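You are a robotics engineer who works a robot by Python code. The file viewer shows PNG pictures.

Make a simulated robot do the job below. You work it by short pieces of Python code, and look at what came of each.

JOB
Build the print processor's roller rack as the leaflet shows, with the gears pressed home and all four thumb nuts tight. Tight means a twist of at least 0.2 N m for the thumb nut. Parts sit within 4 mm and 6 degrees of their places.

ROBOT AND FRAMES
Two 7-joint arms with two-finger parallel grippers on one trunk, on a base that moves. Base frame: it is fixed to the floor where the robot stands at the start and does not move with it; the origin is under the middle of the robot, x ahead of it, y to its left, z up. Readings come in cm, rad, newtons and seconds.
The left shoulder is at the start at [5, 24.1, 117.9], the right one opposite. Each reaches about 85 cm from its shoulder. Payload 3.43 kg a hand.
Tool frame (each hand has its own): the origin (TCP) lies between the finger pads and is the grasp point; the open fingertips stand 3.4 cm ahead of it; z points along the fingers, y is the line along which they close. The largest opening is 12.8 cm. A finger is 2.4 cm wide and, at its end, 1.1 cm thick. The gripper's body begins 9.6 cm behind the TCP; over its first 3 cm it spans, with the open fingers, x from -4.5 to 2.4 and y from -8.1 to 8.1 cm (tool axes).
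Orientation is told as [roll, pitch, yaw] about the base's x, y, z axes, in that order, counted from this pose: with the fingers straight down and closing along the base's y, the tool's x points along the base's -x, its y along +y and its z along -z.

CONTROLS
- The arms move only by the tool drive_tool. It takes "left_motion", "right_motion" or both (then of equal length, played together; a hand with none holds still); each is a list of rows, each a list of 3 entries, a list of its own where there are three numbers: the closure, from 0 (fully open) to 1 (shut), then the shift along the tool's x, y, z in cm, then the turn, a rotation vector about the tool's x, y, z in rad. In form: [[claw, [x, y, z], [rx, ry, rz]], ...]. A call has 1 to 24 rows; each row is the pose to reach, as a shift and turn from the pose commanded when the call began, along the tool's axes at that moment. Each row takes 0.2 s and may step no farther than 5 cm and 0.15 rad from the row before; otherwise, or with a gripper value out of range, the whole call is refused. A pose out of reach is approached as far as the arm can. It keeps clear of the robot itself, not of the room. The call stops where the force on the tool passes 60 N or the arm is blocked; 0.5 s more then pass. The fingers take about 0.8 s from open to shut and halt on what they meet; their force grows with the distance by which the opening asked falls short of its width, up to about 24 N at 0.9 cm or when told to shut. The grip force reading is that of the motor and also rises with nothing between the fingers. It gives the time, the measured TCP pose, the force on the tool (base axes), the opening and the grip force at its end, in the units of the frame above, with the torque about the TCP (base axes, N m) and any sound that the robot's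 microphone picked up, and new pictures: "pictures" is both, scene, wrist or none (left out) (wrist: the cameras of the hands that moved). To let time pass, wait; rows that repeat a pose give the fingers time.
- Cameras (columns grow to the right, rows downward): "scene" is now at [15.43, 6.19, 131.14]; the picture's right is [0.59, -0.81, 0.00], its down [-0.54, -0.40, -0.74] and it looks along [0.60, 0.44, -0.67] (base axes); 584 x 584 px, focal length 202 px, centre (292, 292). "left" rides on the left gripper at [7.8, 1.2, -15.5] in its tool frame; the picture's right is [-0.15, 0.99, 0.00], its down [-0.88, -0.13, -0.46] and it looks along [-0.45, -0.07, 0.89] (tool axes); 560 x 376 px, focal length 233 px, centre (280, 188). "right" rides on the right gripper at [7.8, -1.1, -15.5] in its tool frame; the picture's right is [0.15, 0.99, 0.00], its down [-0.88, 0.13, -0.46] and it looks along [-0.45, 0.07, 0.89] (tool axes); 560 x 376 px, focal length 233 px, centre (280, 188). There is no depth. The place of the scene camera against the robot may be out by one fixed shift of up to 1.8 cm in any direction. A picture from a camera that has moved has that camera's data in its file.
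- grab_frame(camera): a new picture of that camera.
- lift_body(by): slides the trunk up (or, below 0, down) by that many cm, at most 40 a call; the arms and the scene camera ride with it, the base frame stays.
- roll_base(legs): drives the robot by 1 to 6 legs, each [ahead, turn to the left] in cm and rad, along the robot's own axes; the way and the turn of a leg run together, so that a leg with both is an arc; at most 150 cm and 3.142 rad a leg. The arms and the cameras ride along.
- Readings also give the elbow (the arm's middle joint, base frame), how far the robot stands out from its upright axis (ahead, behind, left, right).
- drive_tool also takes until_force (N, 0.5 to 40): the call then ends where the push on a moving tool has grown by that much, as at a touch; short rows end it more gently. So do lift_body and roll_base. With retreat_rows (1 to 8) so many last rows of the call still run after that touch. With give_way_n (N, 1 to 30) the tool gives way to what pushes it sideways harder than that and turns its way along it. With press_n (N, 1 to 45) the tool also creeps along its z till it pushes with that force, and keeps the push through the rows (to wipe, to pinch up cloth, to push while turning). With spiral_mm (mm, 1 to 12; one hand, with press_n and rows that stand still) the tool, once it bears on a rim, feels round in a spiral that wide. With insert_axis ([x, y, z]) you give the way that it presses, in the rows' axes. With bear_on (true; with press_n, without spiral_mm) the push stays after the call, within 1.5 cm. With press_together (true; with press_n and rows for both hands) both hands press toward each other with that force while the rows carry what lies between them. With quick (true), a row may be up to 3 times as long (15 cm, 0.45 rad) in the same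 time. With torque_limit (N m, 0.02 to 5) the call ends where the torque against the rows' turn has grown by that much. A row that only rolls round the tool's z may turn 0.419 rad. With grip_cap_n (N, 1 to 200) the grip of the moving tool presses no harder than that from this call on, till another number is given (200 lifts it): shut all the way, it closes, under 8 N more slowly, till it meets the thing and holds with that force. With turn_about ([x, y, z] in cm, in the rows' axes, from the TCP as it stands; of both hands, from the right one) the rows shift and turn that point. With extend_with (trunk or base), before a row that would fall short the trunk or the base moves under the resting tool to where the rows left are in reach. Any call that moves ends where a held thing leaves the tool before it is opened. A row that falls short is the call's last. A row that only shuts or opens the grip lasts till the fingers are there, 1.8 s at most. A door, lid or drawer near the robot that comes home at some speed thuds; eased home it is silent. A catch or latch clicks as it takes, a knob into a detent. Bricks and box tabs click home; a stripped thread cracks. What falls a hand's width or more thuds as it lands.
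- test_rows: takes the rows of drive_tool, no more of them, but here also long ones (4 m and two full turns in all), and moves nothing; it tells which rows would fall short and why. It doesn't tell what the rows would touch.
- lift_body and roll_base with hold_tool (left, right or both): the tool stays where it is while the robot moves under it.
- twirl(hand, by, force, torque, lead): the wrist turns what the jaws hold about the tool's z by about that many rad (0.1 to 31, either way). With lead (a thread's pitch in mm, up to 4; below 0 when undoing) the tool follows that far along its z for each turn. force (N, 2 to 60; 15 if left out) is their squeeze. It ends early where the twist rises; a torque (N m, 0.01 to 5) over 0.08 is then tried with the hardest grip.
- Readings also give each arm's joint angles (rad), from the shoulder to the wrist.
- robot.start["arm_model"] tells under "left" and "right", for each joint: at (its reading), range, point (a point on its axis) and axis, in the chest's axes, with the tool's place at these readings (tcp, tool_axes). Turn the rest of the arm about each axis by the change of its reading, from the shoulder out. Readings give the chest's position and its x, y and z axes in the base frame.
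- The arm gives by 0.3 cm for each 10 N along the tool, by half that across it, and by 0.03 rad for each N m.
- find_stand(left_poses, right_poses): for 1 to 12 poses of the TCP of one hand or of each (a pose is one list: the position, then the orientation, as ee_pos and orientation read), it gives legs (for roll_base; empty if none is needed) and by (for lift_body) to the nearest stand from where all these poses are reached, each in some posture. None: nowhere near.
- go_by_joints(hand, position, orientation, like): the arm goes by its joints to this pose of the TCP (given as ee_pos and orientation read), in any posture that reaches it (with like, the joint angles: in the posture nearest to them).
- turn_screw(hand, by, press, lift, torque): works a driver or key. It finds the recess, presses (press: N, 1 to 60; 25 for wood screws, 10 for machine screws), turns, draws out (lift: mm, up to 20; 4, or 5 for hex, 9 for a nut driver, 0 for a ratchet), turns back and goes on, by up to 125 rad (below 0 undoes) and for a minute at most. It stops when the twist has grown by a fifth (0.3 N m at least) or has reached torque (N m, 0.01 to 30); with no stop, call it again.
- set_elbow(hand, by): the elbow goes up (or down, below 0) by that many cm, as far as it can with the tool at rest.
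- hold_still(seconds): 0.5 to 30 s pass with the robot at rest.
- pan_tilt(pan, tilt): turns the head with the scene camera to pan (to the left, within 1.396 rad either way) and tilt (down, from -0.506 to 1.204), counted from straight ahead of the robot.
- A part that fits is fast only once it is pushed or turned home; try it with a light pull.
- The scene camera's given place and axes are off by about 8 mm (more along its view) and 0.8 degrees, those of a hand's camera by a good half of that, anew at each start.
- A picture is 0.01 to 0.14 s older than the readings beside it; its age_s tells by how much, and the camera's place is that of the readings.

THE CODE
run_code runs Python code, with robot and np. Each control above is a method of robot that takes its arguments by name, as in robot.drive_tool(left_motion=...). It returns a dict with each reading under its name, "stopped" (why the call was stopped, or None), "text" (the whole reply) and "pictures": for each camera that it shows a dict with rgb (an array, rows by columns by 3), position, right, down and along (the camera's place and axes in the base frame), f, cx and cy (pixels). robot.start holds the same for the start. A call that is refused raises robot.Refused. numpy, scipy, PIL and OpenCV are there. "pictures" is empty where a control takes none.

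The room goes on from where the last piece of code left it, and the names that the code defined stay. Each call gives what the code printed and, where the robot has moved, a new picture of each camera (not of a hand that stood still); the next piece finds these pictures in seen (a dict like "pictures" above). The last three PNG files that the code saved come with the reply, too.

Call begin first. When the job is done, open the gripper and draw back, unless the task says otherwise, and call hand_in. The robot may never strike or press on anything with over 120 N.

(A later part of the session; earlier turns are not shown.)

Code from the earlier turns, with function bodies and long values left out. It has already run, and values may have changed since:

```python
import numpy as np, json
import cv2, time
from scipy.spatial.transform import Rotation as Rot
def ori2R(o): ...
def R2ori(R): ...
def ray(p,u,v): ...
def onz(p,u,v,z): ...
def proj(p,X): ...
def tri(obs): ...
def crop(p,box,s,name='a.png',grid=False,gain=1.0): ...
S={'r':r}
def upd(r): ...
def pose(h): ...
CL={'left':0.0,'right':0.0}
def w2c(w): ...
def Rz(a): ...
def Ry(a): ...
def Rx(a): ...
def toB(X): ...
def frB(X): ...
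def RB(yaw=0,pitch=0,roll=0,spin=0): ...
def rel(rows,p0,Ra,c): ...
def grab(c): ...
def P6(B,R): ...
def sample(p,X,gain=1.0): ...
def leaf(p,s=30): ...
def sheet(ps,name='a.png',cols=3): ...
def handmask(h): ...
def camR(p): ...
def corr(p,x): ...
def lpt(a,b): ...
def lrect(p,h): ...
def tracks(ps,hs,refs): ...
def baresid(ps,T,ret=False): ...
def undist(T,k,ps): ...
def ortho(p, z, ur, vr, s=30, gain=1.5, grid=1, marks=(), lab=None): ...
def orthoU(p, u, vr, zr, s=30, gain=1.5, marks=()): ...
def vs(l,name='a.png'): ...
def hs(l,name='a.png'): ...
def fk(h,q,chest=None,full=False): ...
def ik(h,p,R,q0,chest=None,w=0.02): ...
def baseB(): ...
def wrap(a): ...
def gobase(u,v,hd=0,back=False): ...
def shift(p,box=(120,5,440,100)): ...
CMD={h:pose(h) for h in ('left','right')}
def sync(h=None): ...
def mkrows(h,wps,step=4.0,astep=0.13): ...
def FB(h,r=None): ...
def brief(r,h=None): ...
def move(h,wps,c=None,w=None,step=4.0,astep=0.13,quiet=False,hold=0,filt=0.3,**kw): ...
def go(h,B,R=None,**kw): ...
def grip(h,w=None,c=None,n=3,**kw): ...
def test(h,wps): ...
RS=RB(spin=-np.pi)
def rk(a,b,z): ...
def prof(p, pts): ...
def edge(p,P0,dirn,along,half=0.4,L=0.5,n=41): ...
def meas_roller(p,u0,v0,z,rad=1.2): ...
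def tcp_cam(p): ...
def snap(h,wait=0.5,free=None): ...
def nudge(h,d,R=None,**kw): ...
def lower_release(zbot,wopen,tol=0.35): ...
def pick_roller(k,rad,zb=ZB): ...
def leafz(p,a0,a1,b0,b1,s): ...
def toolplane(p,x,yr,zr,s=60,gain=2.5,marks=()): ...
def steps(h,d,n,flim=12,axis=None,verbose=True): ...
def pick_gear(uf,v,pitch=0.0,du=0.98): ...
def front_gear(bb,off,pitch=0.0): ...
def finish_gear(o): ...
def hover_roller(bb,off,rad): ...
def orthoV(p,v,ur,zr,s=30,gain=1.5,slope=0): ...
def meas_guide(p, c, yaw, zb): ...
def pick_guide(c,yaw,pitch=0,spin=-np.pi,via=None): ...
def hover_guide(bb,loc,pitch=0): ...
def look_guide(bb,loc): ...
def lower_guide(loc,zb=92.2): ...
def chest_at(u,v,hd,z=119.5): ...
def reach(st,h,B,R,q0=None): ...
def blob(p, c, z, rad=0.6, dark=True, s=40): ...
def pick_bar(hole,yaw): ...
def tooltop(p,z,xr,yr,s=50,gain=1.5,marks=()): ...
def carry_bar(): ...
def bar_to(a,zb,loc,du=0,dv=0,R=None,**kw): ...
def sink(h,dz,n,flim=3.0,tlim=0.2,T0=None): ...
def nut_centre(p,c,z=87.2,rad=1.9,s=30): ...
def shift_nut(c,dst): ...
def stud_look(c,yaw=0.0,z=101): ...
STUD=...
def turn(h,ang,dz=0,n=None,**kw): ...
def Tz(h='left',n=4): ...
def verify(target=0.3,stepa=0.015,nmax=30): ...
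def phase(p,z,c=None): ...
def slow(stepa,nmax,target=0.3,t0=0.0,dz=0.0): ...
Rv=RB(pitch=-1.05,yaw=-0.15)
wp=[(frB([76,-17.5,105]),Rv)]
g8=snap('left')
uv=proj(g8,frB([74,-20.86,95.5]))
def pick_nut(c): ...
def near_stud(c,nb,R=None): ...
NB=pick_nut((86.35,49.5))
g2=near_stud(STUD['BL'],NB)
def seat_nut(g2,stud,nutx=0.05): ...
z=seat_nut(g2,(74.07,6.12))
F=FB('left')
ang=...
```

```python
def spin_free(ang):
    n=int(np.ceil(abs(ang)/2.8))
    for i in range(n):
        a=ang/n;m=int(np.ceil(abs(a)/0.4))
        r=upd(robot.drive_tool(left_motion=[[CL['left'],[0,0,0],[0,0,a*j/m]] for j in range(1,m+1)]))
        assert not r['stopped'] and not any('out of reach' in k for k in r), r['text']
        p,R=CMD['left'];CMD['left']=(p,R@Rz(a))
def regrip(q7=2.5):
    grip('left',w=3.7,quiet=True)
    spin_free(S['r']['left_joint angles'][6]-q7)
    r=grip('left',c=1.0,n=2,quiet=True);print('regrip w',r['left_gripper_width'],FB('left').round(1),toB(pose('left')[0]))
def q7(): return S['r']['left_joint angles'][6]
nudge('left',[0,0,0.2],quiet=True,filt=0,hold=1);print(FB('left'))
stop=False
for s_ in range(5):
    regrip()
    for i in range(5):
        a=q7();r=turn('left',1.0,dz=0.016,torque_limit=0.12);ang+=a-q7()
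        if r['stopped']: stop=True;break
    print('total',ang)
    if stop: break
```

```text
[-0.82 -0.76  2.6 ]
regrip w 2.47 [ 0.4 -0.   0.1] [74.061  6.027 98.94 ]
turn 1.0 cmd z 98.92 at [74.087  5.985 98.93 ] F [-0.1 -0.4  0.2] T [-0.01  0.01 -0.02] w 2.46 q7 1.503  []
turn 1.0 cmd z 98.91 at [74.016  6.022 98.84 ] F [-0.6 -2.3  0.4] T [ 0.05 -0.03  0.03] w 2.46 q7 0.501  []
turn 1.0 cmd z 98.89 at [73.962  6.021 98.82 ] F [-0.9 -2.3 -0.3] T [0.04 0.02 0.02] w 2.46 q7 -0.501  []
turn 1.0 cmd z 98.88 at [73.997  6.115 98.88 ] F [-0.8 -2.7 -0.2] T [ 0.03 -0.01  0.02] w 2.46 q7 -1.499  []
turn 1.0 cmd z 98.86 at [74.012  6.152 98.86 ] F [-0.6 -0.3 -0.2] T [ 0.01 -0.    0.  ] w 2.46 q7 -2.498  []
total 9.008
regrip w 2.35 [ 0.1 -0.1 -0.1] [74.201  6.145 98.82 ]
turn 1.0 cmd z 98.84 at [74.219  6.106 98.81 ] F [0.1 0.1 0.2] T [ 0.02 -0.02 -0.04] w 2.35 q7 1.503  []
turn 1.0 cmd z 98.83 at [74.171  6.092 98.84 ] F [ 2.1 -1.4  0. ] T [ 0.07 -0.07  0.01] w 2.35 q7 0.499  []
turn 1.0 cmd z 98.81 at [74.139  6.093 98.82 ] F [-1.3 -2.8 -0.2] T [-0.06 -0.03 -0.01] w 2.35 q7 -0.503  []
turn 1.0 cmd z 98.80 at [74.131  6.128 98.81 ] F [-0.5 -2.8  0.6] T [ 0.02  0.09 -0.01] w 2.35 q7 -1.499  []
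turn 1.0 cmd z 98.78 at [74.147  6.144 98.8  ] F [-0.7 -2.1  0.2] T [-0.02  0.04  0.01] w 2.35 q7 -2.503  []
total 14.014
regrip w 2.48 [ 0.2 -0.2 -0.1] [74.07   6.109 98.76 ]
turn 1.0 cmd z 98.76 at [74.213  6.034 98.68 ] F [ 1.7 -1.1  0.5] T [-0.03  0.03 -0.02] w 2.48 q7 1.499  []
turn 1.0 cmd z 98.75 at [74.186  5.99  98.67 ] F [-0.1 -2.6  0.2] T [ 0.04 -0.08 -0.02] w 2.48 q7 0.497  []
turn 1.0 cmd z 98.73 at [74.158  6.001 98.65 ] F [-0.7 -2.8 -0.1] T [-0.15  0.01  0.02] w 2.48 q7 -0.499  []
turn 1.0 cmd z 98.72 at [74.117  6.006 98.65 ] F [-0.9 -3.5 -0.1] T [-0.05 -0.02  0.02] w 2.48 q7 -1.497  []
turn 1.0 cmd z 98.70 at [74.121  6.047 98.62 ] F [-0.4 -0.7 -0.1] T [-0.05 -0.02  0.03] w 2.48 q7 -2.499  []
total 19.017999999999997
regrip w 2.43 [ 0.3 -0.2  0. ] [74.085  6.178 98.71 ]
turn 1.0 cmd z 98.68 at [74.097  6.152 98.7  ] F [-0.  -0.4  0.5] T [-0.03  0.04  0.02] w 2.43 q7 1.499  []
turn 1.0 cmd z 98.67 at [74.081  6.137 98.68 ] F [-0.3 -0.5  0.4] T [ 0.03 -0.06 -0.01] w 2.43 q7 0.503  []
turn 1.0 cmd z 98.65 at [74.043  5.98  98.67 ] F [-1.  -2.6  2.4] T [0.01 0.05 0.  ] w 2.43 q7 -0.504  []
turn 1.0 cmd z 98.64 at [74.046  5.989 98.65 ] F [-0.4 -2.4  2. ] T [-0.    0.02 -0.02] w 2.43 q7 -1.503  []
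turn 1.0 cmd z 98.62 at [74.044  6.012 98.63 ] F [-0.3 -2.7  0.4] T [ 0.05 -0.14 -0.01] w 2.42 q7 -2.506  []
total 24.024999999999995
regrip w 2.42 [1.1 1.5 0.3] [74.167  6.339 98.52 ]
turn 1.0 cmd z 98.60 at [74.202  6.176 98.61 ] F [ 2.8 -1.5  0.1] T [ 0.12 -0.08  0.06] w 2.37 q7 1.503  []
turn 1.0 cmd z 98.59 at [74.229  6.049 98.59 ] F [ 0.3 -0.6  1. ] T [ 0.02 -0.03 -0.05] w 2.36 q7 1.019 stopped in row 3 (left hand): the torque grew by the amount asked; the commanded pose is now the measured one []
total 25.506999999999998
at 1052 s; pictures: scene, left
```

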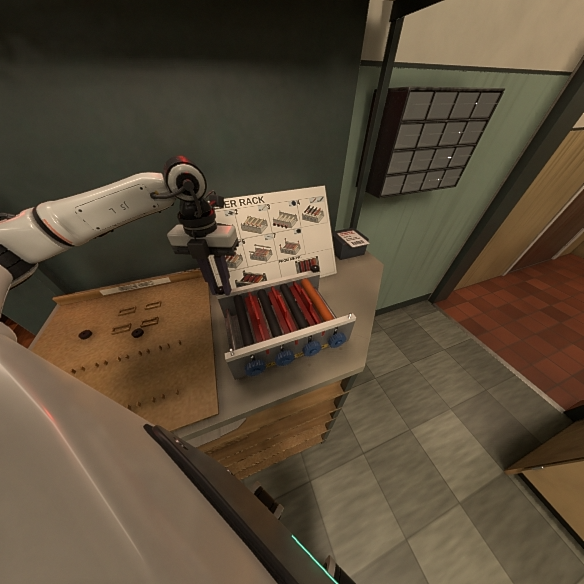

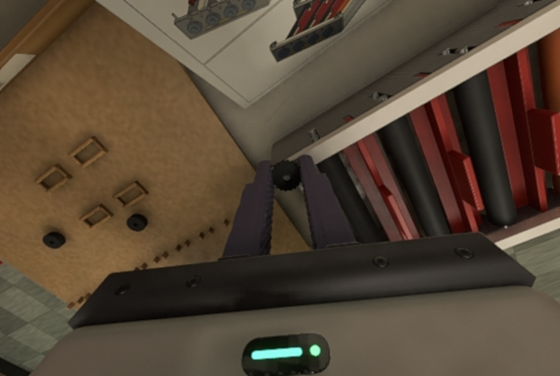

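```python
import inspect
def creep(ang,tl,n=20,dz=0.0):
    q0=q7()
    rows=[[1.0,[0,0,dz*i/n],[0,0,ang*i/n]] for i in range(1,n+1)]
    r=upd(robot.drive_tool(left_motion=rows,torque_limit=tl))
    if r['stopped']: sync('left')
    else: p,R=CMD['left'];CMD['left']=(p+R[:,2]*dz,R@Rz(ang))
    print('dq %.3f'%(q0-q7()),'Tend',r['left_torque'],'F',FB('left').round(1),'w',r['left_gripper_width'],r['stopped'],[k for k in r if 'hear' in k],'q7',q7())
    return r
print('T0',Tz(n=2))
r=creep(0.4,0.22)
print([round(Tz(n=1),2) for i in range(4)])
print(r['text'])
```

```text
T0 -0.04
dq 0.183 Tend [-0.01, -0.05, -0.07] F [-0.1  0.7  0.9] w 2.36 stopped in row 11 (left hand): the torque grew by the amount asked; the commanded pose is now the measured one [] q7 0.838
[-0.02, -0.03, -0.04, -0.03]
time_s: 1057.4
left_ee_pos: [67.34, 31.79, 98.59]
left_orientation: [0.001, -0.001, 2.91]
left_wrist_force: [-0.3, 0.6, 0.9]
left_torque: [-0.01, -0.05, -0.07]
left_gripper_width: 2.36
left_gripper_force: 23.9
left_joint angles: [0.653, 1.393, -0.494, 1.955, -1.639, 1.778, 0.838]
left_elbow: [51.43, 56.56, 116.24]
right_ee_pos: [20.65, -20.94, 110.0]
right_orientation: [0.002, -0.003, -0.585]
right_wrist_force: [-0.1, -0.3, -0.6]
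right_torque: [0.0, 0.04, -0.02]
right_gripper_width: 12.81
right_gripper_force: 0.1
right_joint angles: [1.536, 1.185, -0.948, 2.36, -1.138, 1.983, -1.89]
right_elbow: [-1.91, -36.36, 120.59]
left joints allow a turn about the tool's z of: [3.84, -2.094]
trunk travel left (down, up): [-37.2, 2.9]
robot x, y, heading: [12.58, 17.37, -0.594]
stands out: [47.1, 28.0, 61.0, 58.9]
chest position: [12.38, 17.32, 120.15]
chest axes: [[0.8278, -0.561, 0.0], [0.561, 0.8278, 0.0], [0.0, 0.0, 1.0]]
head pan, tilt: [0.6, 0.749]
stops so far: 2
stopped in row 11 (left hand): the torque grew by the amount asked; the commanded pose is now the measured one
at 1059 s; pictures: scene, left
```

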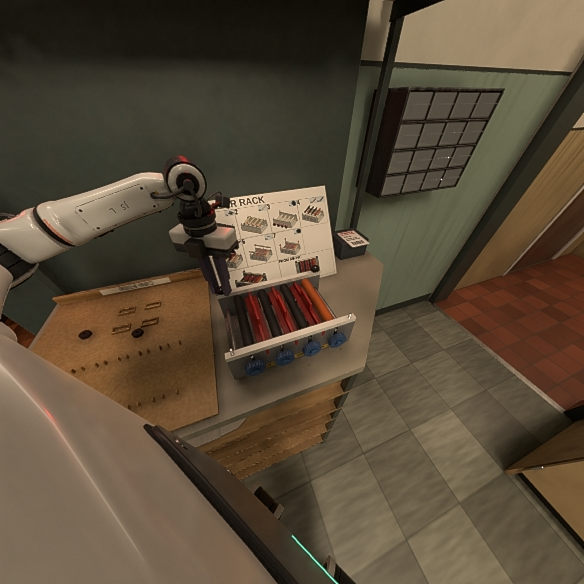

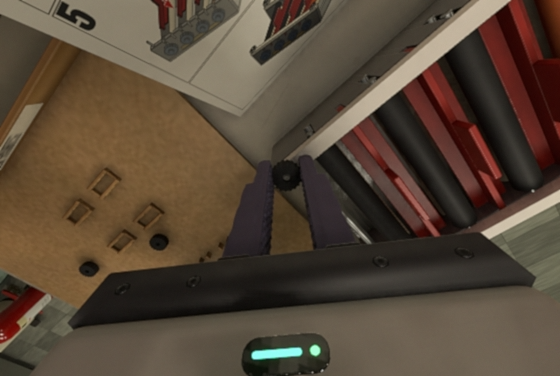

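```python
pa=snap('left')
r=creep(0.4,0.3);pb=snap('left')
r=creep(0.4,0.3);pc=snap('left')
zt=NB-1.25
print(NB)
for p in (pa,pb,pc): print(phase(p,zt))
hs([tooltop(p,zt,(-2,2),(-2,2),110,2.5) for p in (pa,pb,pc)])
```

```text
dq 0.257 Tend [0.02, 0.0, -0.08] F [-1.   0.3  0.1] w 2.36 stopped in row 15 (left hand): the torque grew by the amount asked; the commanded pose is now the measured one [] q7 0.583
dq 0.389 Tend [0.0, 0.03, 0.21] F [-0.6 -0.4  0. ] w 2.36 None [] q7 0.197
3.5418230826175545
{18: (np.float64(0.32), 0.024), 20: (np.float64(0.19), -0.155), 22: (np.float64(0.52), -0.14), 24: (np.float64(0.23), -0.059)}
{18: (np.float64(0.21), 0.003), 20: (np.float64(0.35), -0.116), 22: (np.float64(0.4), 0.141), 24: (np.float64(0.18), -0.044)}
{18: (np.float64(0.19), -0.031), 20: (np.float64(0.42), -0.135), 22: (np.float64(0.58), -0.141), 24: (np.float64(0.15), -0.023)}
at 1074 s; pictures: scene, left, a.png
```

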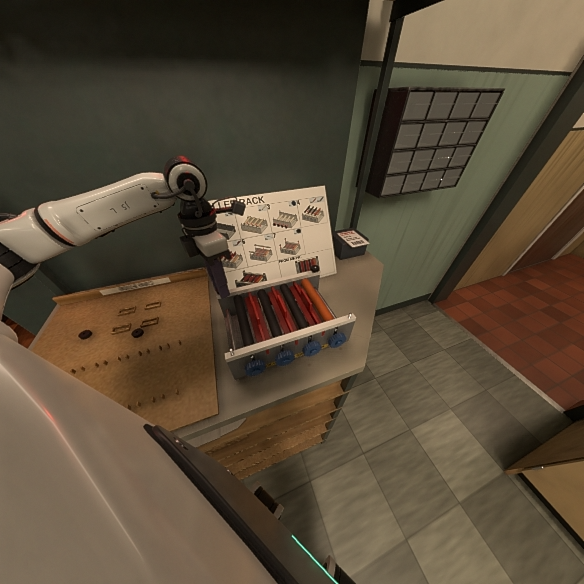

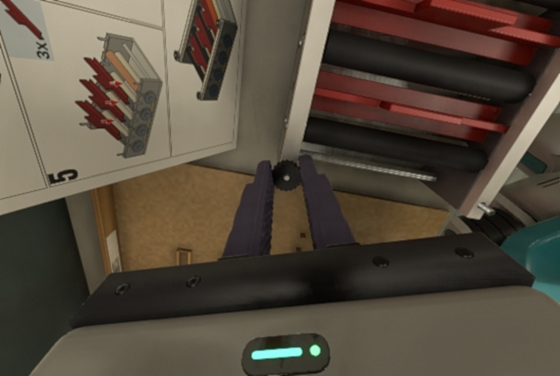

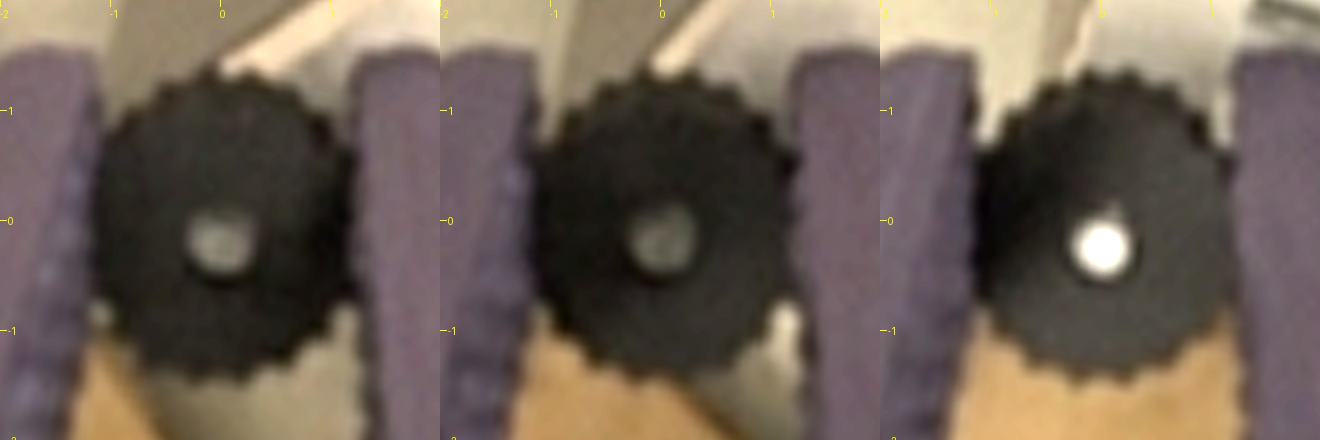

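```python
print('steady',[round(Tz(n=1),2) for i in range(3)])
for i in range(3):
    r=creep(0.15,0.35,n=10)
    print('   steady',[round(Tz(n=1),2) for i in range(3)])
    if r['stopped'] or r['left_torque'][2]>0.3: break
pd=snap('left');print(phase(pd,zt))
```

```text
steady [0.05, 0.1, 0.07]
dq 0.147 Tend [0.04, -0.03, 0.21] F [-3.9 -2.2 -0.2] w 2.36 None [] q7 0.045
   steady [0.12, 0.07, 0.07]
dq 0.134 Tend [0.06, -0.03, 0.27] F [-4.4  1.1 -0.2] w 2.36 None [] q7 -0.096
   steady [0.22, 0.11, 0.08]
dq 0.140 Tend [0.0, 0.01, 0.34] F [-4.4 -1.7 -0.5] w 2.36 None [] q7 -0.248
   steady [0.15, 0.1, 0.1]
{18: (np.float64(0.31), 0.014), 20: (np.float64(0.44), 0.138), 22: (np.float64(0.5), 0.133), 24: (np.float64(0.1), -0.122)}
at 1091 s; pictures: scene, left
```

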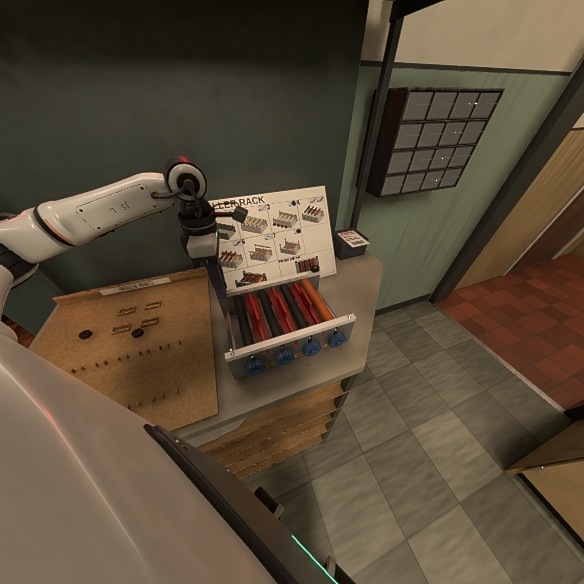

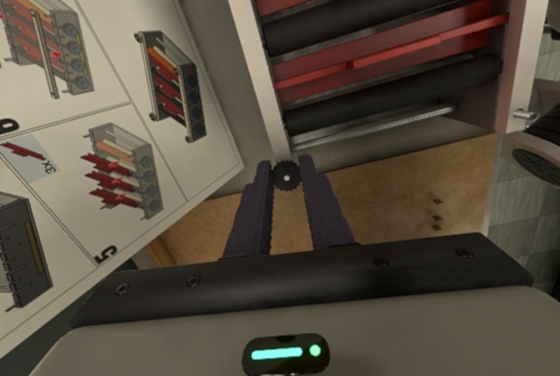

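```python
grip('left',w=3.9,quiet=True)
nudge('left',[0,0,2.5],quiet=True,step=1.0);nudge('left',[0,0,4],quiet=True)
print(toB(pose('left')[0]),q7())
# where is RS relative to the present spin
def spin_to(R):
    a=Rot.from_matrix(CMD['left'][1].T@R).as_rotvec()[2]
    cands=[a+2*np.pi*k for k in (-1,0,1)]
    cands=[c for c in cands if abs(q7()-c)<2.95]
    a=min(cands,key=lambda c:abs(q7()-c-1.0));print('spin',a,'q7->',q7()-a)
    if abs(a)>0.02: spin_free(a)
spin_to(RS)
print(test('left',[(frB([75.6,29.9,104]),RS),(frB([75.6,29.9,89.5]),RS)]))
```

```text
[ 74.18    6.003 105.09 ] -0.237
spin -1.6934211545389681 q7-> 1.456421154538968
True
at 1095 s; pictures: scene, left
```

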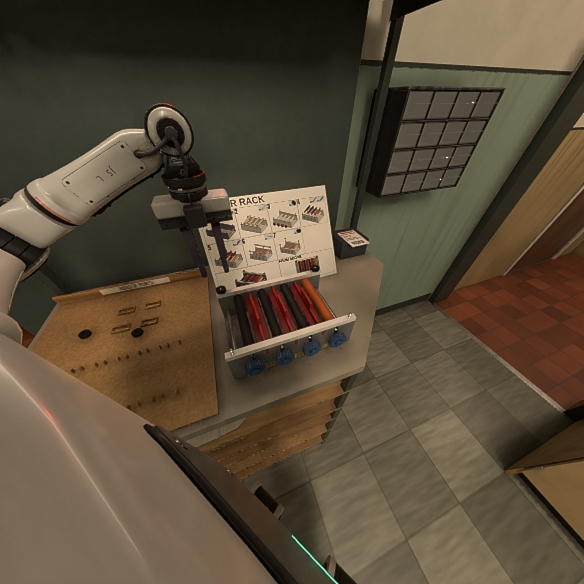

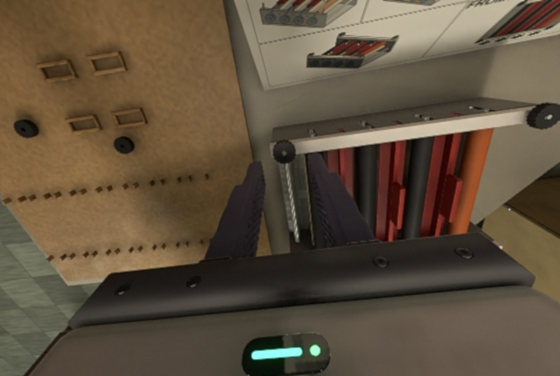

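```python
go('left',[75.6,29.9,104],RS,w=3.8,quiet=True)
go('left',[75.6,29.9,96],RS,quiet=True)
g=snap('left');print(toB(g['tcp']),S['r']['left_joint angles'])
print(blob(g,(75.6,29.9),87.2,rad=0.65))
hs([ortho(g,87.2,(71,85),(25,47),30,1.5,marks=[(75.6,29.9),(80,43)])])
```

```text
[75.585 29.855 95.977] [1.026, 2.192, -1.349, 2.002, -1.379, 1.237, 0.768]
(array([75.562, 30.201]), np.float64(0.7153203073032692))
at 1098 s; pictures: scene, left, a.png
```

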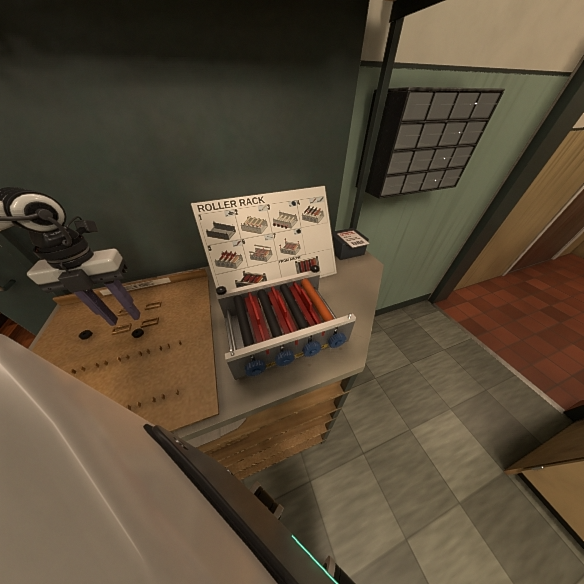

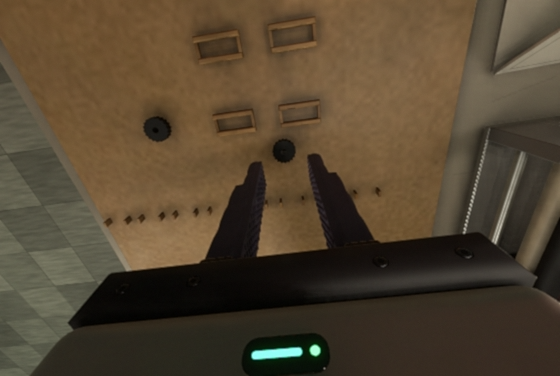

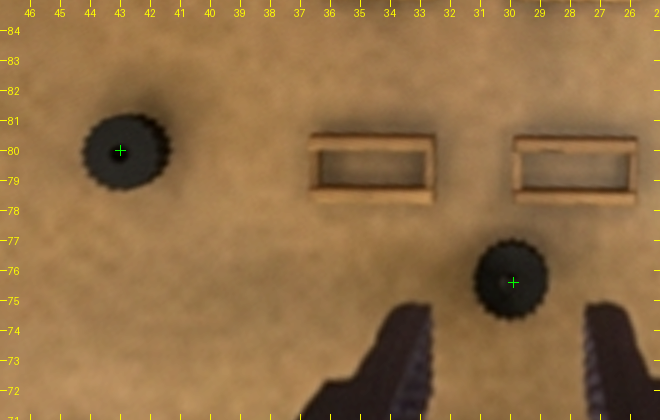

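```python
c=np.array([75.65,29.97])
go('left',[c[0],c[1],92],RS,quiet=True,step=3)
r=go('left',[c[0],c[1],89.65],RS,until_force=4,step=0.8,quiet=True);assert not r['stopped']
g=snap('left');t=toB(g['tcp']);h,d=blob(g,c,87.2,rad=0.65);print('hole',h,d,'tcp',t)
hs([ortho(g,87.2,(73,78.5),(27,33),90,2.5,marks=[tuple(h),tuple(t[:2])])])
```

```text
hole [75.799 30.124] 0.8013677029777264 tcp [75.621 29.946 89.6  ]
at 1101 s; pictures: scene, left, a.png
```

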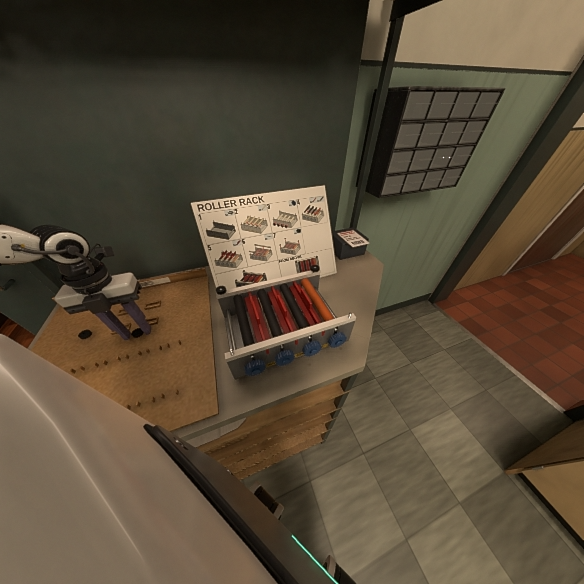

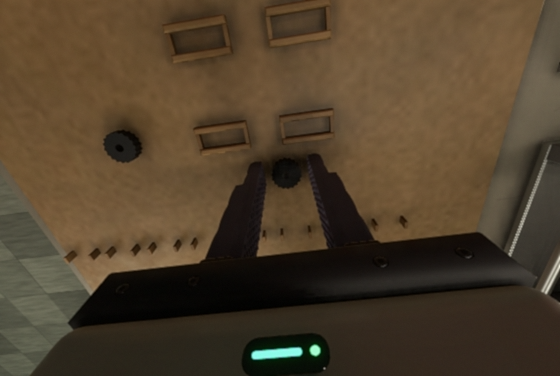

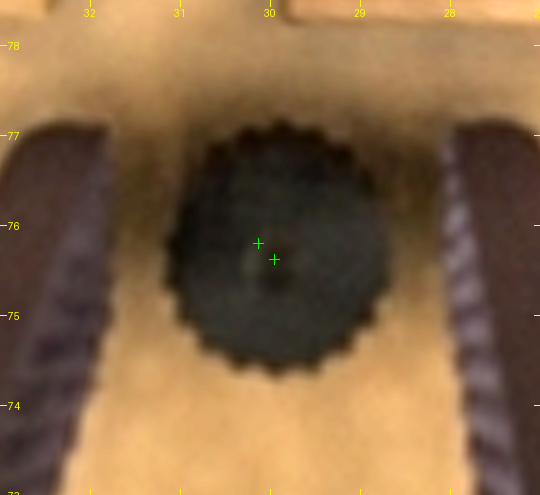

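```python
nudge('left',[-0.04,-0.02,89.52-t[2]],quiet=True,filt=0)
r=grip('left',c=1.0,n=2);assert 2.2<r['left_gripper_width']<2.7
g=snap('left');NB=toB(g['tcp'])[2]-85.95;print('NB',NB,S['r']['left_joint angles'])
nudge('left',[0,0,3],quiet=True,step=1);nudge('left',[0,0,11.5],quiet=True)
g=snap('left')
hs([tooltop(g,NB-1.25,(-2,2),(-2,2),110,2.5,marks=[(0,0)])])
c=STUD['FR'];print(STUD)
print(test('left',[(frB([74,10,104]),RS),(frB([62,-15,104]),RS),(frB([c[0]-3,c[1],104]),RS),(frB([c[0],c[1],98.5]),RS)]))
```

```text
t=1102.6 stop=None
 left: B=[75.603 30.053 89.46 ] cmd=[75.623 29.927 89.561] o=[-0.003  0.001 -3.141] F=[-0.5 -0.2 -0.2] T=[0.03 0.01 0.  ] w=2.49 gf=23.7 q7=0.799
NB 3.600567083724087 [1.004, 2.11, -1.52, 1.972, -1.468, 1.058, 0.799]
{'BR': array([ 74.02, -20.86]), 'FR': array([ 55.08, -20.86]), 'BL': array([74.03,  6.13]), 'FL': array([55.03,  6.14])}
True
at 1106 s; pictures: scene, left, a.png
```

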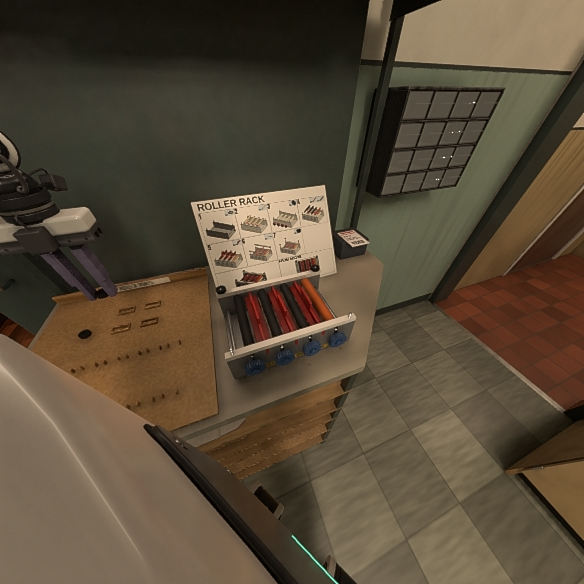

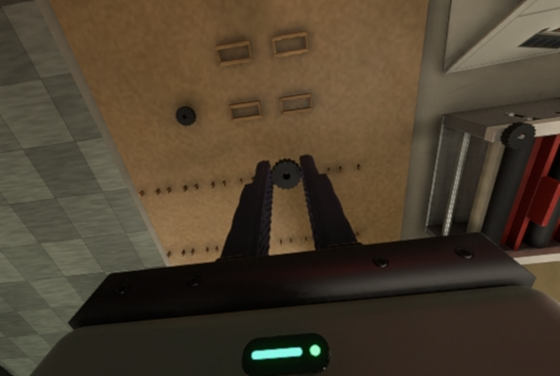

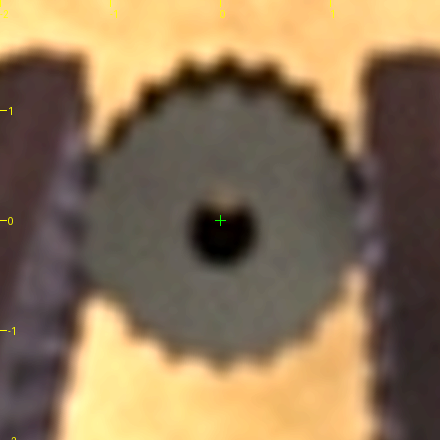

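```python
move('left',[(frB([74,10,104]),RS),(frB([62,-15,104]),RS)],quiet=True)
g2=near_stud(STUD['FR'],NB)
```

```text
tcp [ 52.058 -20.743 100.659] [1.485, 0.45, -1.321, 1.658, -1.63, 1.785, 2.147]
at 1111 s; pictures: scene, left, a.png
```

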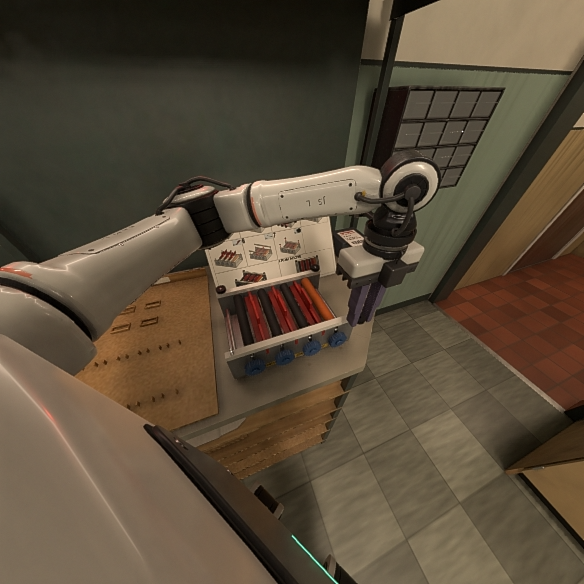

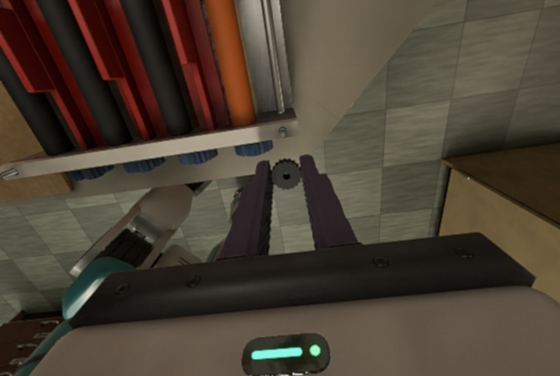

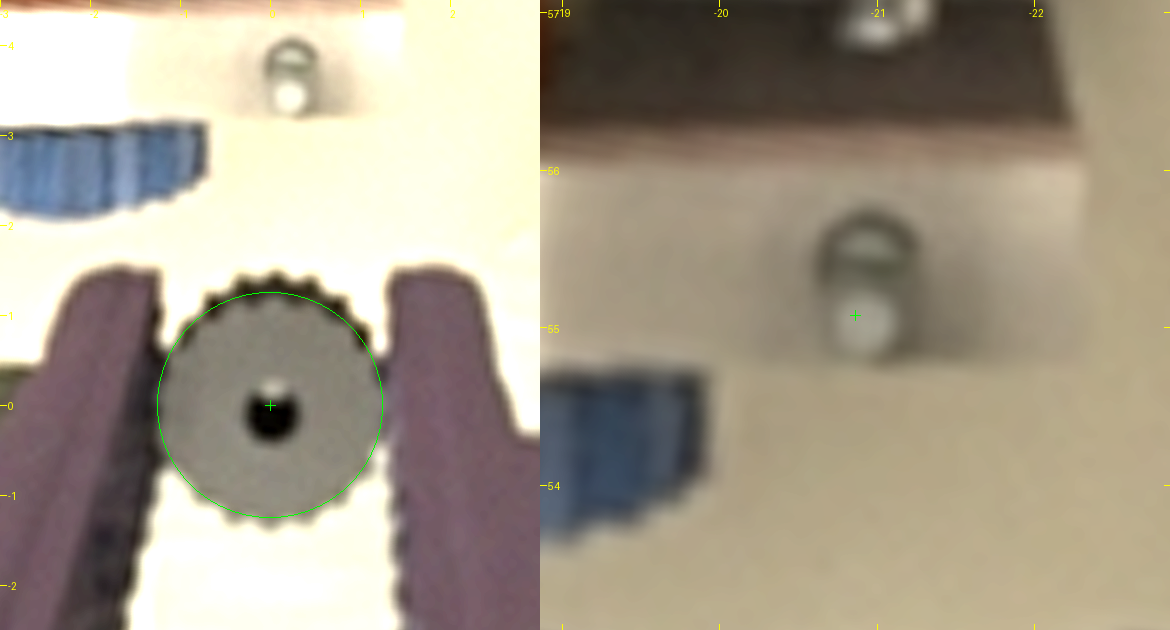

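```python
z=seat_nut(g2,(55.03,-20.91),nutx=-0.05)
```

```text
0 cmd z 100.14 at [ 55.015 -21.039 100.19 ] F [-0.4  0.1  0.3] T [ 0.01  0.02 -0.02] []
1 cmd z 99.96 at [ 55.002 -21.045 100.19 ] F [ 0.2 -0.1  2. ] T [ 0.01 -0.05  0.02] []
2 cmd z 99.78 at [ 55.152 -20.93   99.71 ] F [-0.2  1.2  3.3] T [-0.01 -0.02 -0.01] []
nut bottom 96.1094329162759
at 1115 s; pictures: scene, left
```

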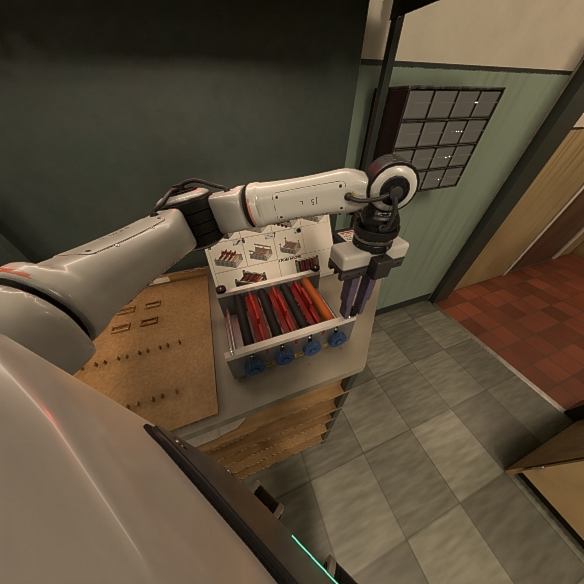

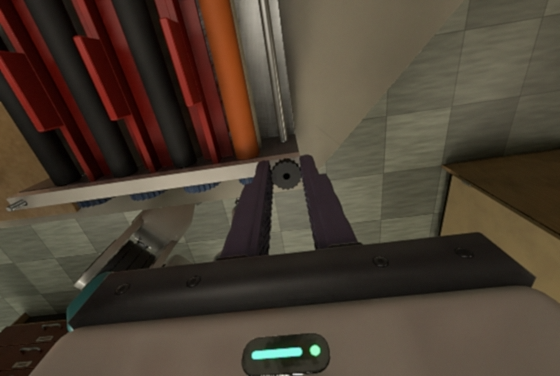

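```python
print(toB(CMD['left'][0]))
ga=snap('left')
sink('left',-0.15,5,flim=5.0,tlim=0.3,T0=np.zeros(3))
print('nut bottom',toB(pose('left')[0])[2]-NB)
gb=snap('left')
hs([tooltop(p,NB-1.25,(-2,2),(-2,2),110,2.5,marks=[(0,0)]) for p in (g2,ga,gb)])
```

```text
[ 55.105 -21.001  99.778]
0 cmd z 99.63 at [ 55.165 -20.925  99.45 ] F [ 0.2  0.5 -0.3] T [ 0.01 -0.01  0.  ] []
1 cmd z 99.48 at [ 55.064 -20.908  99.49 ] F [-0.1  0.   0.1] T [-0.01  0.04  0.01] []
2 cmd z 99.33 at [ 55.179 -21.058  99.33 ] F [0.5 2.  0.9] T [0.04 0.   0.01] []
3 cmd z 99.18 at [ 55.104 -20.859  99.11 ] F [0.9 4.2 0.3] T [ 0.07 -0.03 -0.04] []
4 cmd z 99.03 at [ 55.108 -20.85   99.11 ] F [1.2 2.8 1.9] T [ 0.11 -0.04 -0.03] []
nut bottom 95.50943291627591
at 1119 s; pictures: scene, left, a.png
```

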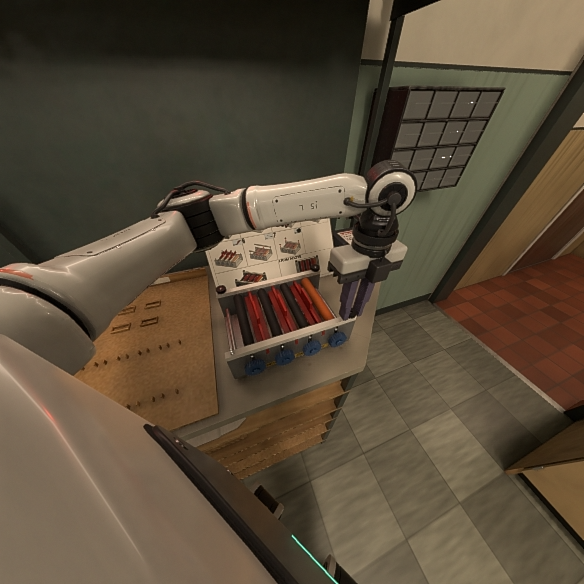

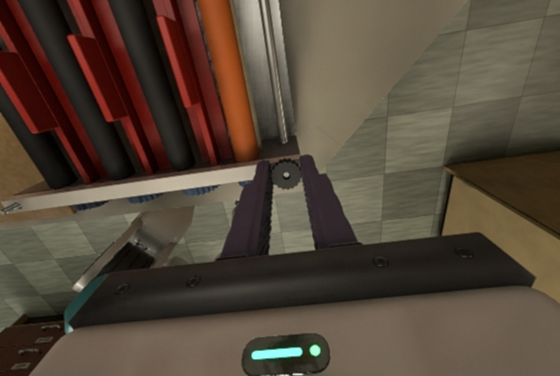

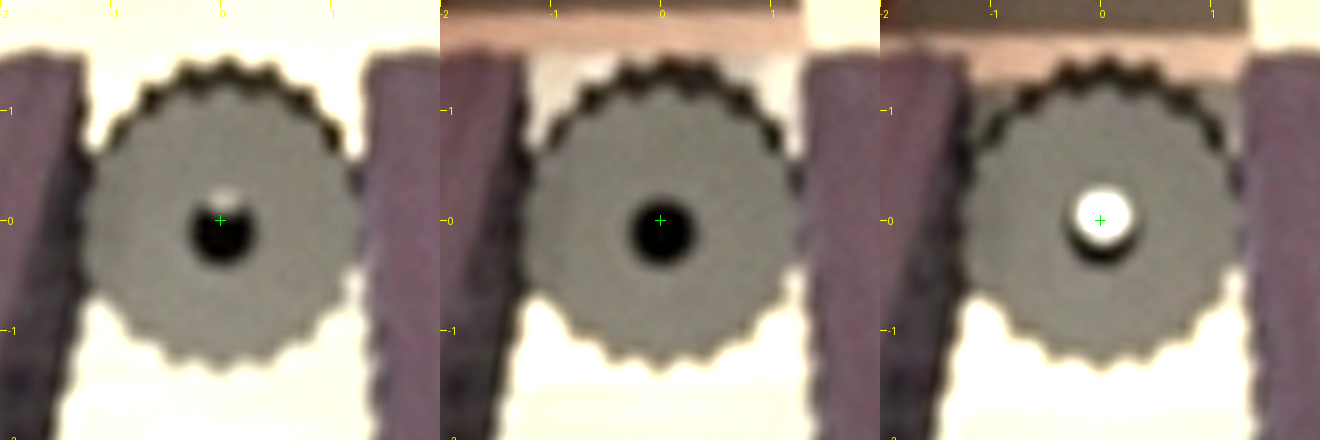

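```python
nudge('left',[0.02,0.1,-0.08],quiet=True,filt=0,hold=2)
print(toB(CMD['left'][0]),toB(pose('left')[0]),FB('left').round(1),q7())
ang=0
for i in range(4):
    r=turn('left',1.0,dz=0.016,torque_limit=0.2);ang+=1
    if r['stopped'] or np.linalg.norm(FB('left'))>12: break
```

```text
[ 55.125 -20.901  98.948] [ 55.108 -20.85   99.11 ] [1.2 0.6 2.3] 2.054
turn 1.0 cmd z 98.93 at [ 55.077 -20.902  99.09 ] F [ 0.8 -0.4  4.1] T [0.07 0.01 0.03] w 2.49 q7 1.056  []
turn 1.0 cmd z 98.92 at [ 54.963 -20.838  98.99 ] F [-0.5 -1.3  4.1] T [0.03 0.02 0.03] w 2.49 q7 0.058  []
turn 1.0 cmd z 98.90 at [ 54.939 -20.786  98.98 ] F [-1.3  1.9  4.4] T [ 0.05  0.04 -0.02] w 2.49 q7 -0.944  []
turn 1.0 cmd z 98.88 at [ 55.116 -20.885  98.98 ] F [-0.6  1.4  4.1] T [ 0.04 -0.    0.04] w 2.49 q7 -1.943  []
at 1125 s; pictures: scene, left
```

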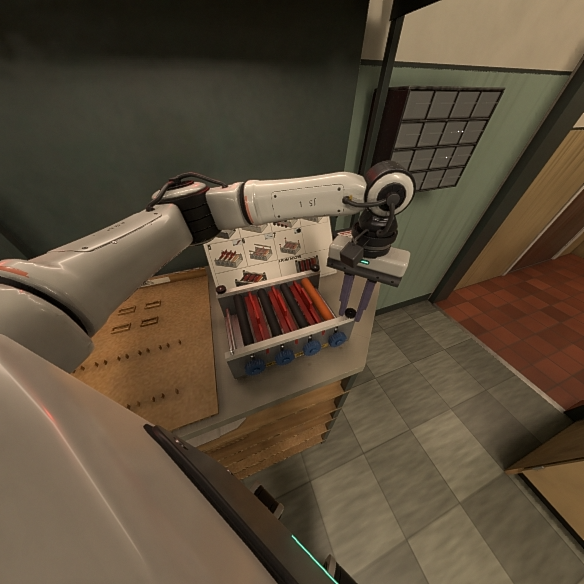

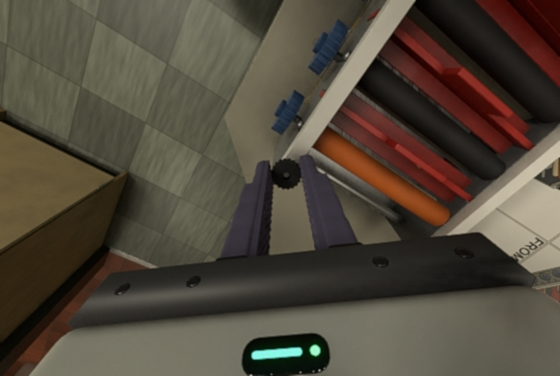

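```python
nudge('left',[0,0,0.18],quiet=True,filt=0,hold=2);print(toB(pose('left')[0]),FB('left').round(1))
def rundown(nst):
    global ang
    for k in range(nst):
        regrip(2.5)
        for j in range(2):
            q0=q7();r=turn('left',2.5,dz=0.04,torque_limit=0.14);ang+=q0-q7()
            if r['stopped'] or np.linalg.norm(FB('left'))>12:
                print('ang',ang);return False
    print('ang',ang);return True
rundown(3)
```

```text
[ 55.116 -20.885  98.98 ] [-1.9  0.4 -0.3]
regrip w 2.45 [-0.8  1.  -0.2] [ 55.054 -20.851  98.96 ]
turn 2.5 cmd z 99.02 at [ 55.047 -20.869  98.92 ] F [-3.3  1.4 -0. ] T [ 0.01 -0.    0.02] w 2.44 q7 -0.014  []
turn 2.5 cmd z 98.98 at [ 55.159 -20.826  98.86 ] F [-3.2  0.7  0.1] T [-0.01  0.1  -0.02] w 2.4 q7 -2.51  []
regrip w 2.51 [-0.4  0.4 -0. ] [ 55.143 -20.927  98.92 ]
turn 2.5 cmd z 98.94 at [ 55.096 -20.995  98.84 ] F [-3.3  1.5  0.2] T [0.01 0.02 0.02] w 2.51 q7 -0.003  []
turn 2.5 cmd z 98.90 at [ 55.019 -20.859  98.81 ] F [-2.7  1.3 -0.3] T [-0.02 -0.    0.02] w 2.51 q7 -2.496  []
regrip w 2.34 [-0.3  1.4  0. ] [ 55.071 -20.889  98.86 ]
turn 2.5 cmd z 98.86 at [ 55.199 -20.948  98.89 ] F [-2.4  0.5 -0.2] T [ 0.09  0.04 -0.01] w 2.34 q7 -0.002  []
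turn 2.5 cmd z 98.82 at [ 55.108 -20.85   98.8  ] F [-2.7  3.6 -0.2] T [ 0.15 -0.1  -0.01] w 2.34 q7 -2.499  []
ang 19.002000000000002
at 1157 s; pictures: scene, left
```

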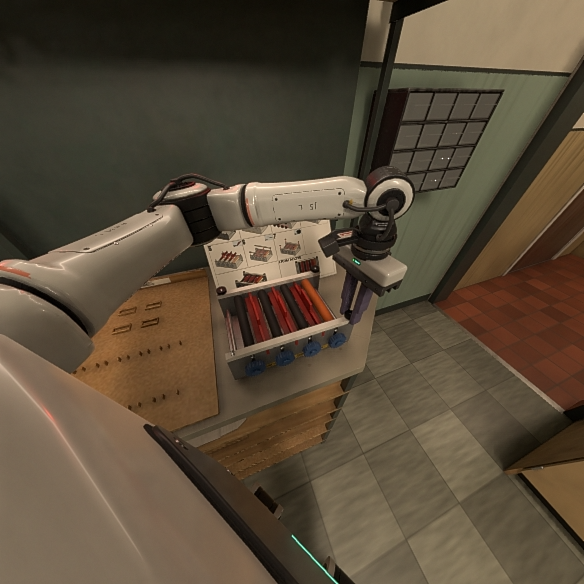

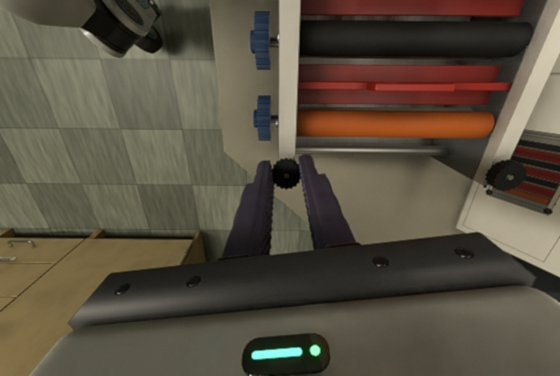

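```python
rundown(2)
```

```text
regrip w 2.48 [-0.2  1.   0. ] [ 55.057 -20.841  98.78 ]
turn 2.5 cmd z 98.78 at [ 55.008 -20.972  98.7  ] F [-2.   1.   0.2] T [0.01 0.02 0.01] w 2.48 q7 -0.003  []
turn 2.5 cmd z 98.74 at [ 55.084 -20.884  98.75 ] F [-1.9  3.2  0.3] T [0.05 0.   0.04] w 2.47 q7 -2.508  []
regrip w 2.48 [-0.5  0.6 -0. ] [ 55.037 -20.951  98.75 ]
turn 2.5 cmd z 98.63 at [ 55.109 -20.989  98.63 ] F [ 0.1 -0.1 -0.2] T [-0.05  0.04 -0.11] w 2.43 q7 1.066 stopped in row 6 (left hand): the torque grew by the amount asked; the commanded pose is now the measured one []
ang 25.450000000000003
at 1176 s; pictures: scene, left
```

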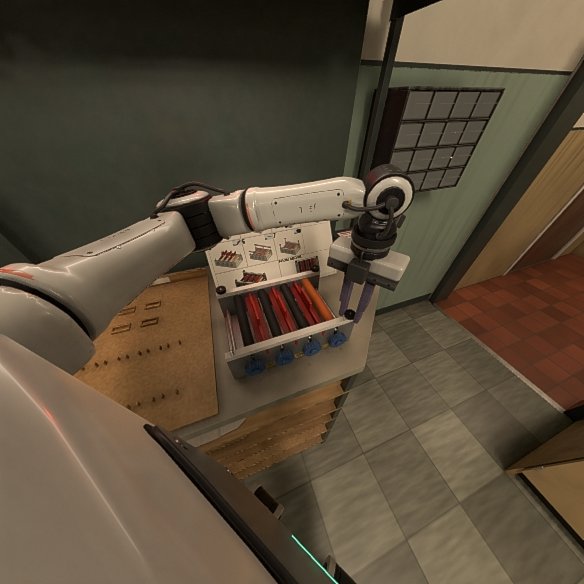

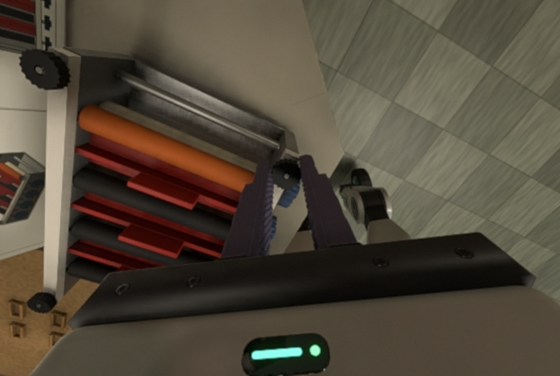

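```python
def finish(nmax=10,target=0.32):
    global ang
    pa=snap('left');print('ph',phase(pa,NB-1.25)[22])
    for i in range(nmax):
        q0=q7();r=creep(0.15,0.48,n=10);ang+=q0-q7();te=r['left_torque'][2]
        print('   ang %.2f'%ang,'steady',[round(Tz(n=1),2) for i in range(2)])
        if r['stopped'] or te>target or any('hear' in k for k in r): break
    pb=snap('left');print('ph',phase(pb,NB-1.25)[22])
    hs([tooltop(p,NB-1.25,(-2,2),(-2,2),110,2.5,marks=[(0,0)]) for p in (pa,pb)])
finish(9)
```

```text
ph (np.float64(0.4), -0.12)
dq 0.140 Tend [-0.01, -0.02, 0.18] F [-0.2  0.2 -0.7] w 2.42 None [] q7 0.93
   ang 25.59 steady [0.06, 0.05]
dq 0.150 Tend [-0.02, -0.03, 0.19] F [-0.3  0.7  1. ] w 2.42 None [] q7 0.777
   ang 25.74 steady [0.08, 0.06]
dq 0.143 Tend [-0.02, -0.01, 0.19] F [ 0.4 -1.5  1.2] w 2.42 None [] q7 0.63
   ang 25.88 steady [0.15, 0.09]
dq 0.138 Tend [0.01, 0.0, 0.2] F [ 0.2 -0.1  0.1] w 2.42 None [] q7 0.487
   ang 26.02 steady [0.12, 0.1]
dq 0.146 Tend [-0.01, 0.04, 0.21] F [ 0.1 -0.7 -0.8] w 2.42 None [] q7 0.332
   ang 26.17 steady [0.11, 0.07]
dq 0.143 Tend [0.02, 0.04, 0.21] F [-0.7 -2.5 -0.3] w 2.43 None [] q7 0.183
   ang 26.31 steady [0.11, 0.05]
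dq 0.143 Tend [-0.01, -0.02, 0.22] F [-2.8 -1.1  0.3] w 2.43 None [] q7 0.033
   ang 26.45 steady [0.16, 0.1]
dq 0.146 Tend [-0.01, 0.04, 0.32] F [-3.5  0.6 -0.3] w 2.47 None [] q7 -0.12
   ang 26.60 steady [0.15, 0.08]
dq 0.138 Tend [0.0, 0.1, 0.22] F [-2.4  0.2 -0.4] w 2.48 None [] q7 -0.267
   ang 26.74 steady [0.09, 0.1]
ph (np.float64(0.53), -0.007)
at 1209 s; pictures: scene, left, a.png
```

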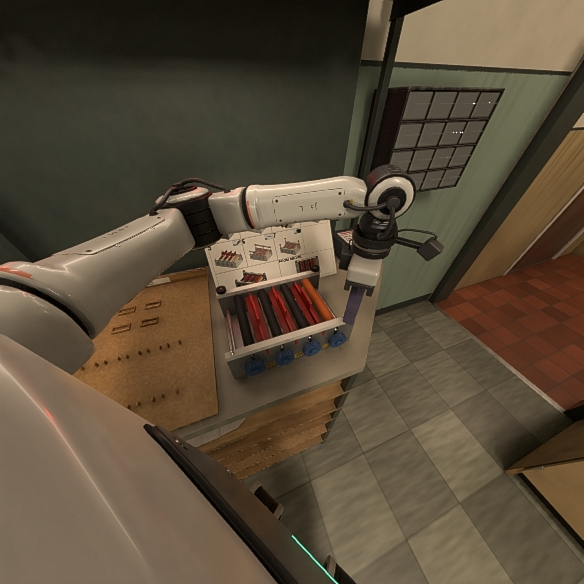

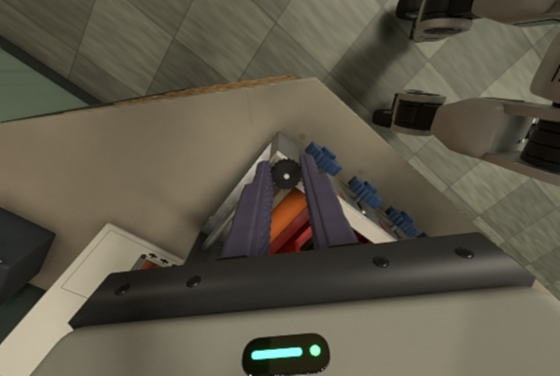

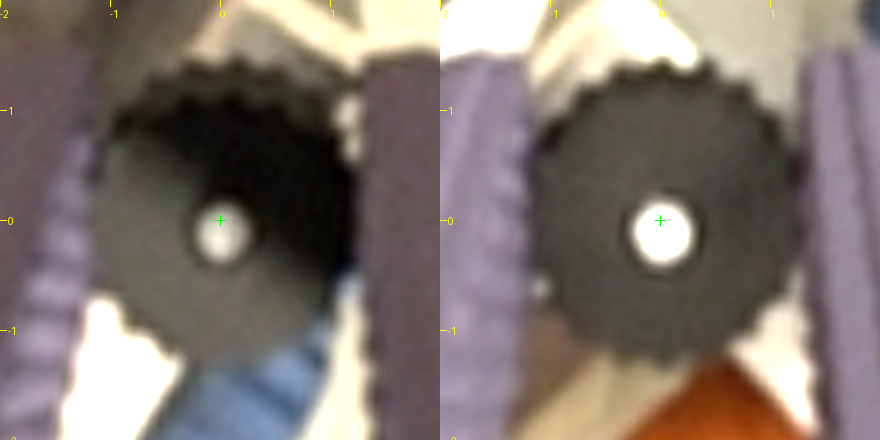

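```python
def proof(tl=0.3,a=0.2,n=12):
    grip('left',w=3.7,quiet=True);t0=Tz(n=2)
    grip('left',c=1.0,n=2,quiet=True);t1=Tz(n=3);print('T open %.2f gripped %.2f'%(t0,t1),'w',S['r']['left_gripper_width'])
    pa=snap('left');r=creep(a,tl,n=n);pb=snap('left')
    print('ph',phase(pa,NB-1.25)[22],phase(pb,NB-1.25)[22])
proof(0.3)
```

```text
T open -0.01 gripped 0.01 w 2.44
dq 0.023 Tend [0.01, 0.0, -0.09] F [-0.3 -0.2 -0.1] w 2.44 stopped in row 3 (left hand): the torque grew by the amount asked; the commanded pose is now the measured one [] q7 -0.295
ph (np.float64(0.2), -0.109) (np.float64(0.3), -0.133)
at 1216 s; pictures: scene
```

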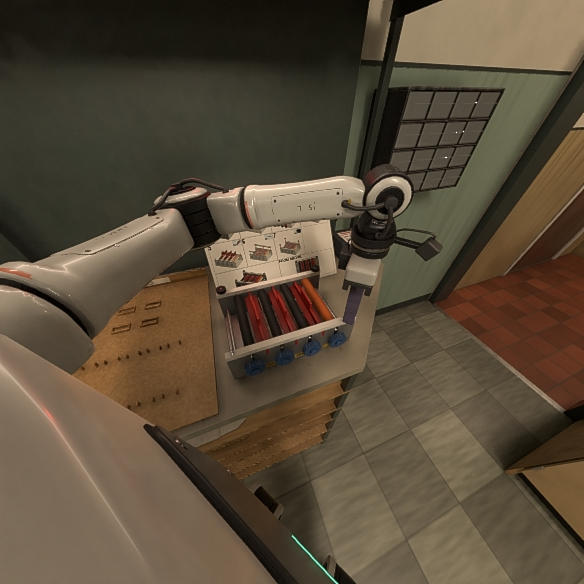

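```python
grip('left',w=3.9,quiet=True)
nudge('left',[0,0,2.5],quiet=True,step=1.0);nudge('left',[0,0,5],quiet=True)
spin_to(RS)
r=upd(robot.roll_base(legs=[[0,0.55]]));sync();print(r['stopped'],baseB(),toB(pose('left')[0]),S['r']['left_joint angles'],toB(pose('right')[0]))
```

```text
spin -2.3490274478393403 q7-> 2.0540274478393403
None [17.526 12.016 -0.41 ] [ 66.71    3.473 106.16 ] [1.721, 0.496, -1.464, 1.567, -1.433, 1.74, 2.051] [ 33.002 -23.94  109.99 ]
at 1223 s; pictures: scene, right, left
```

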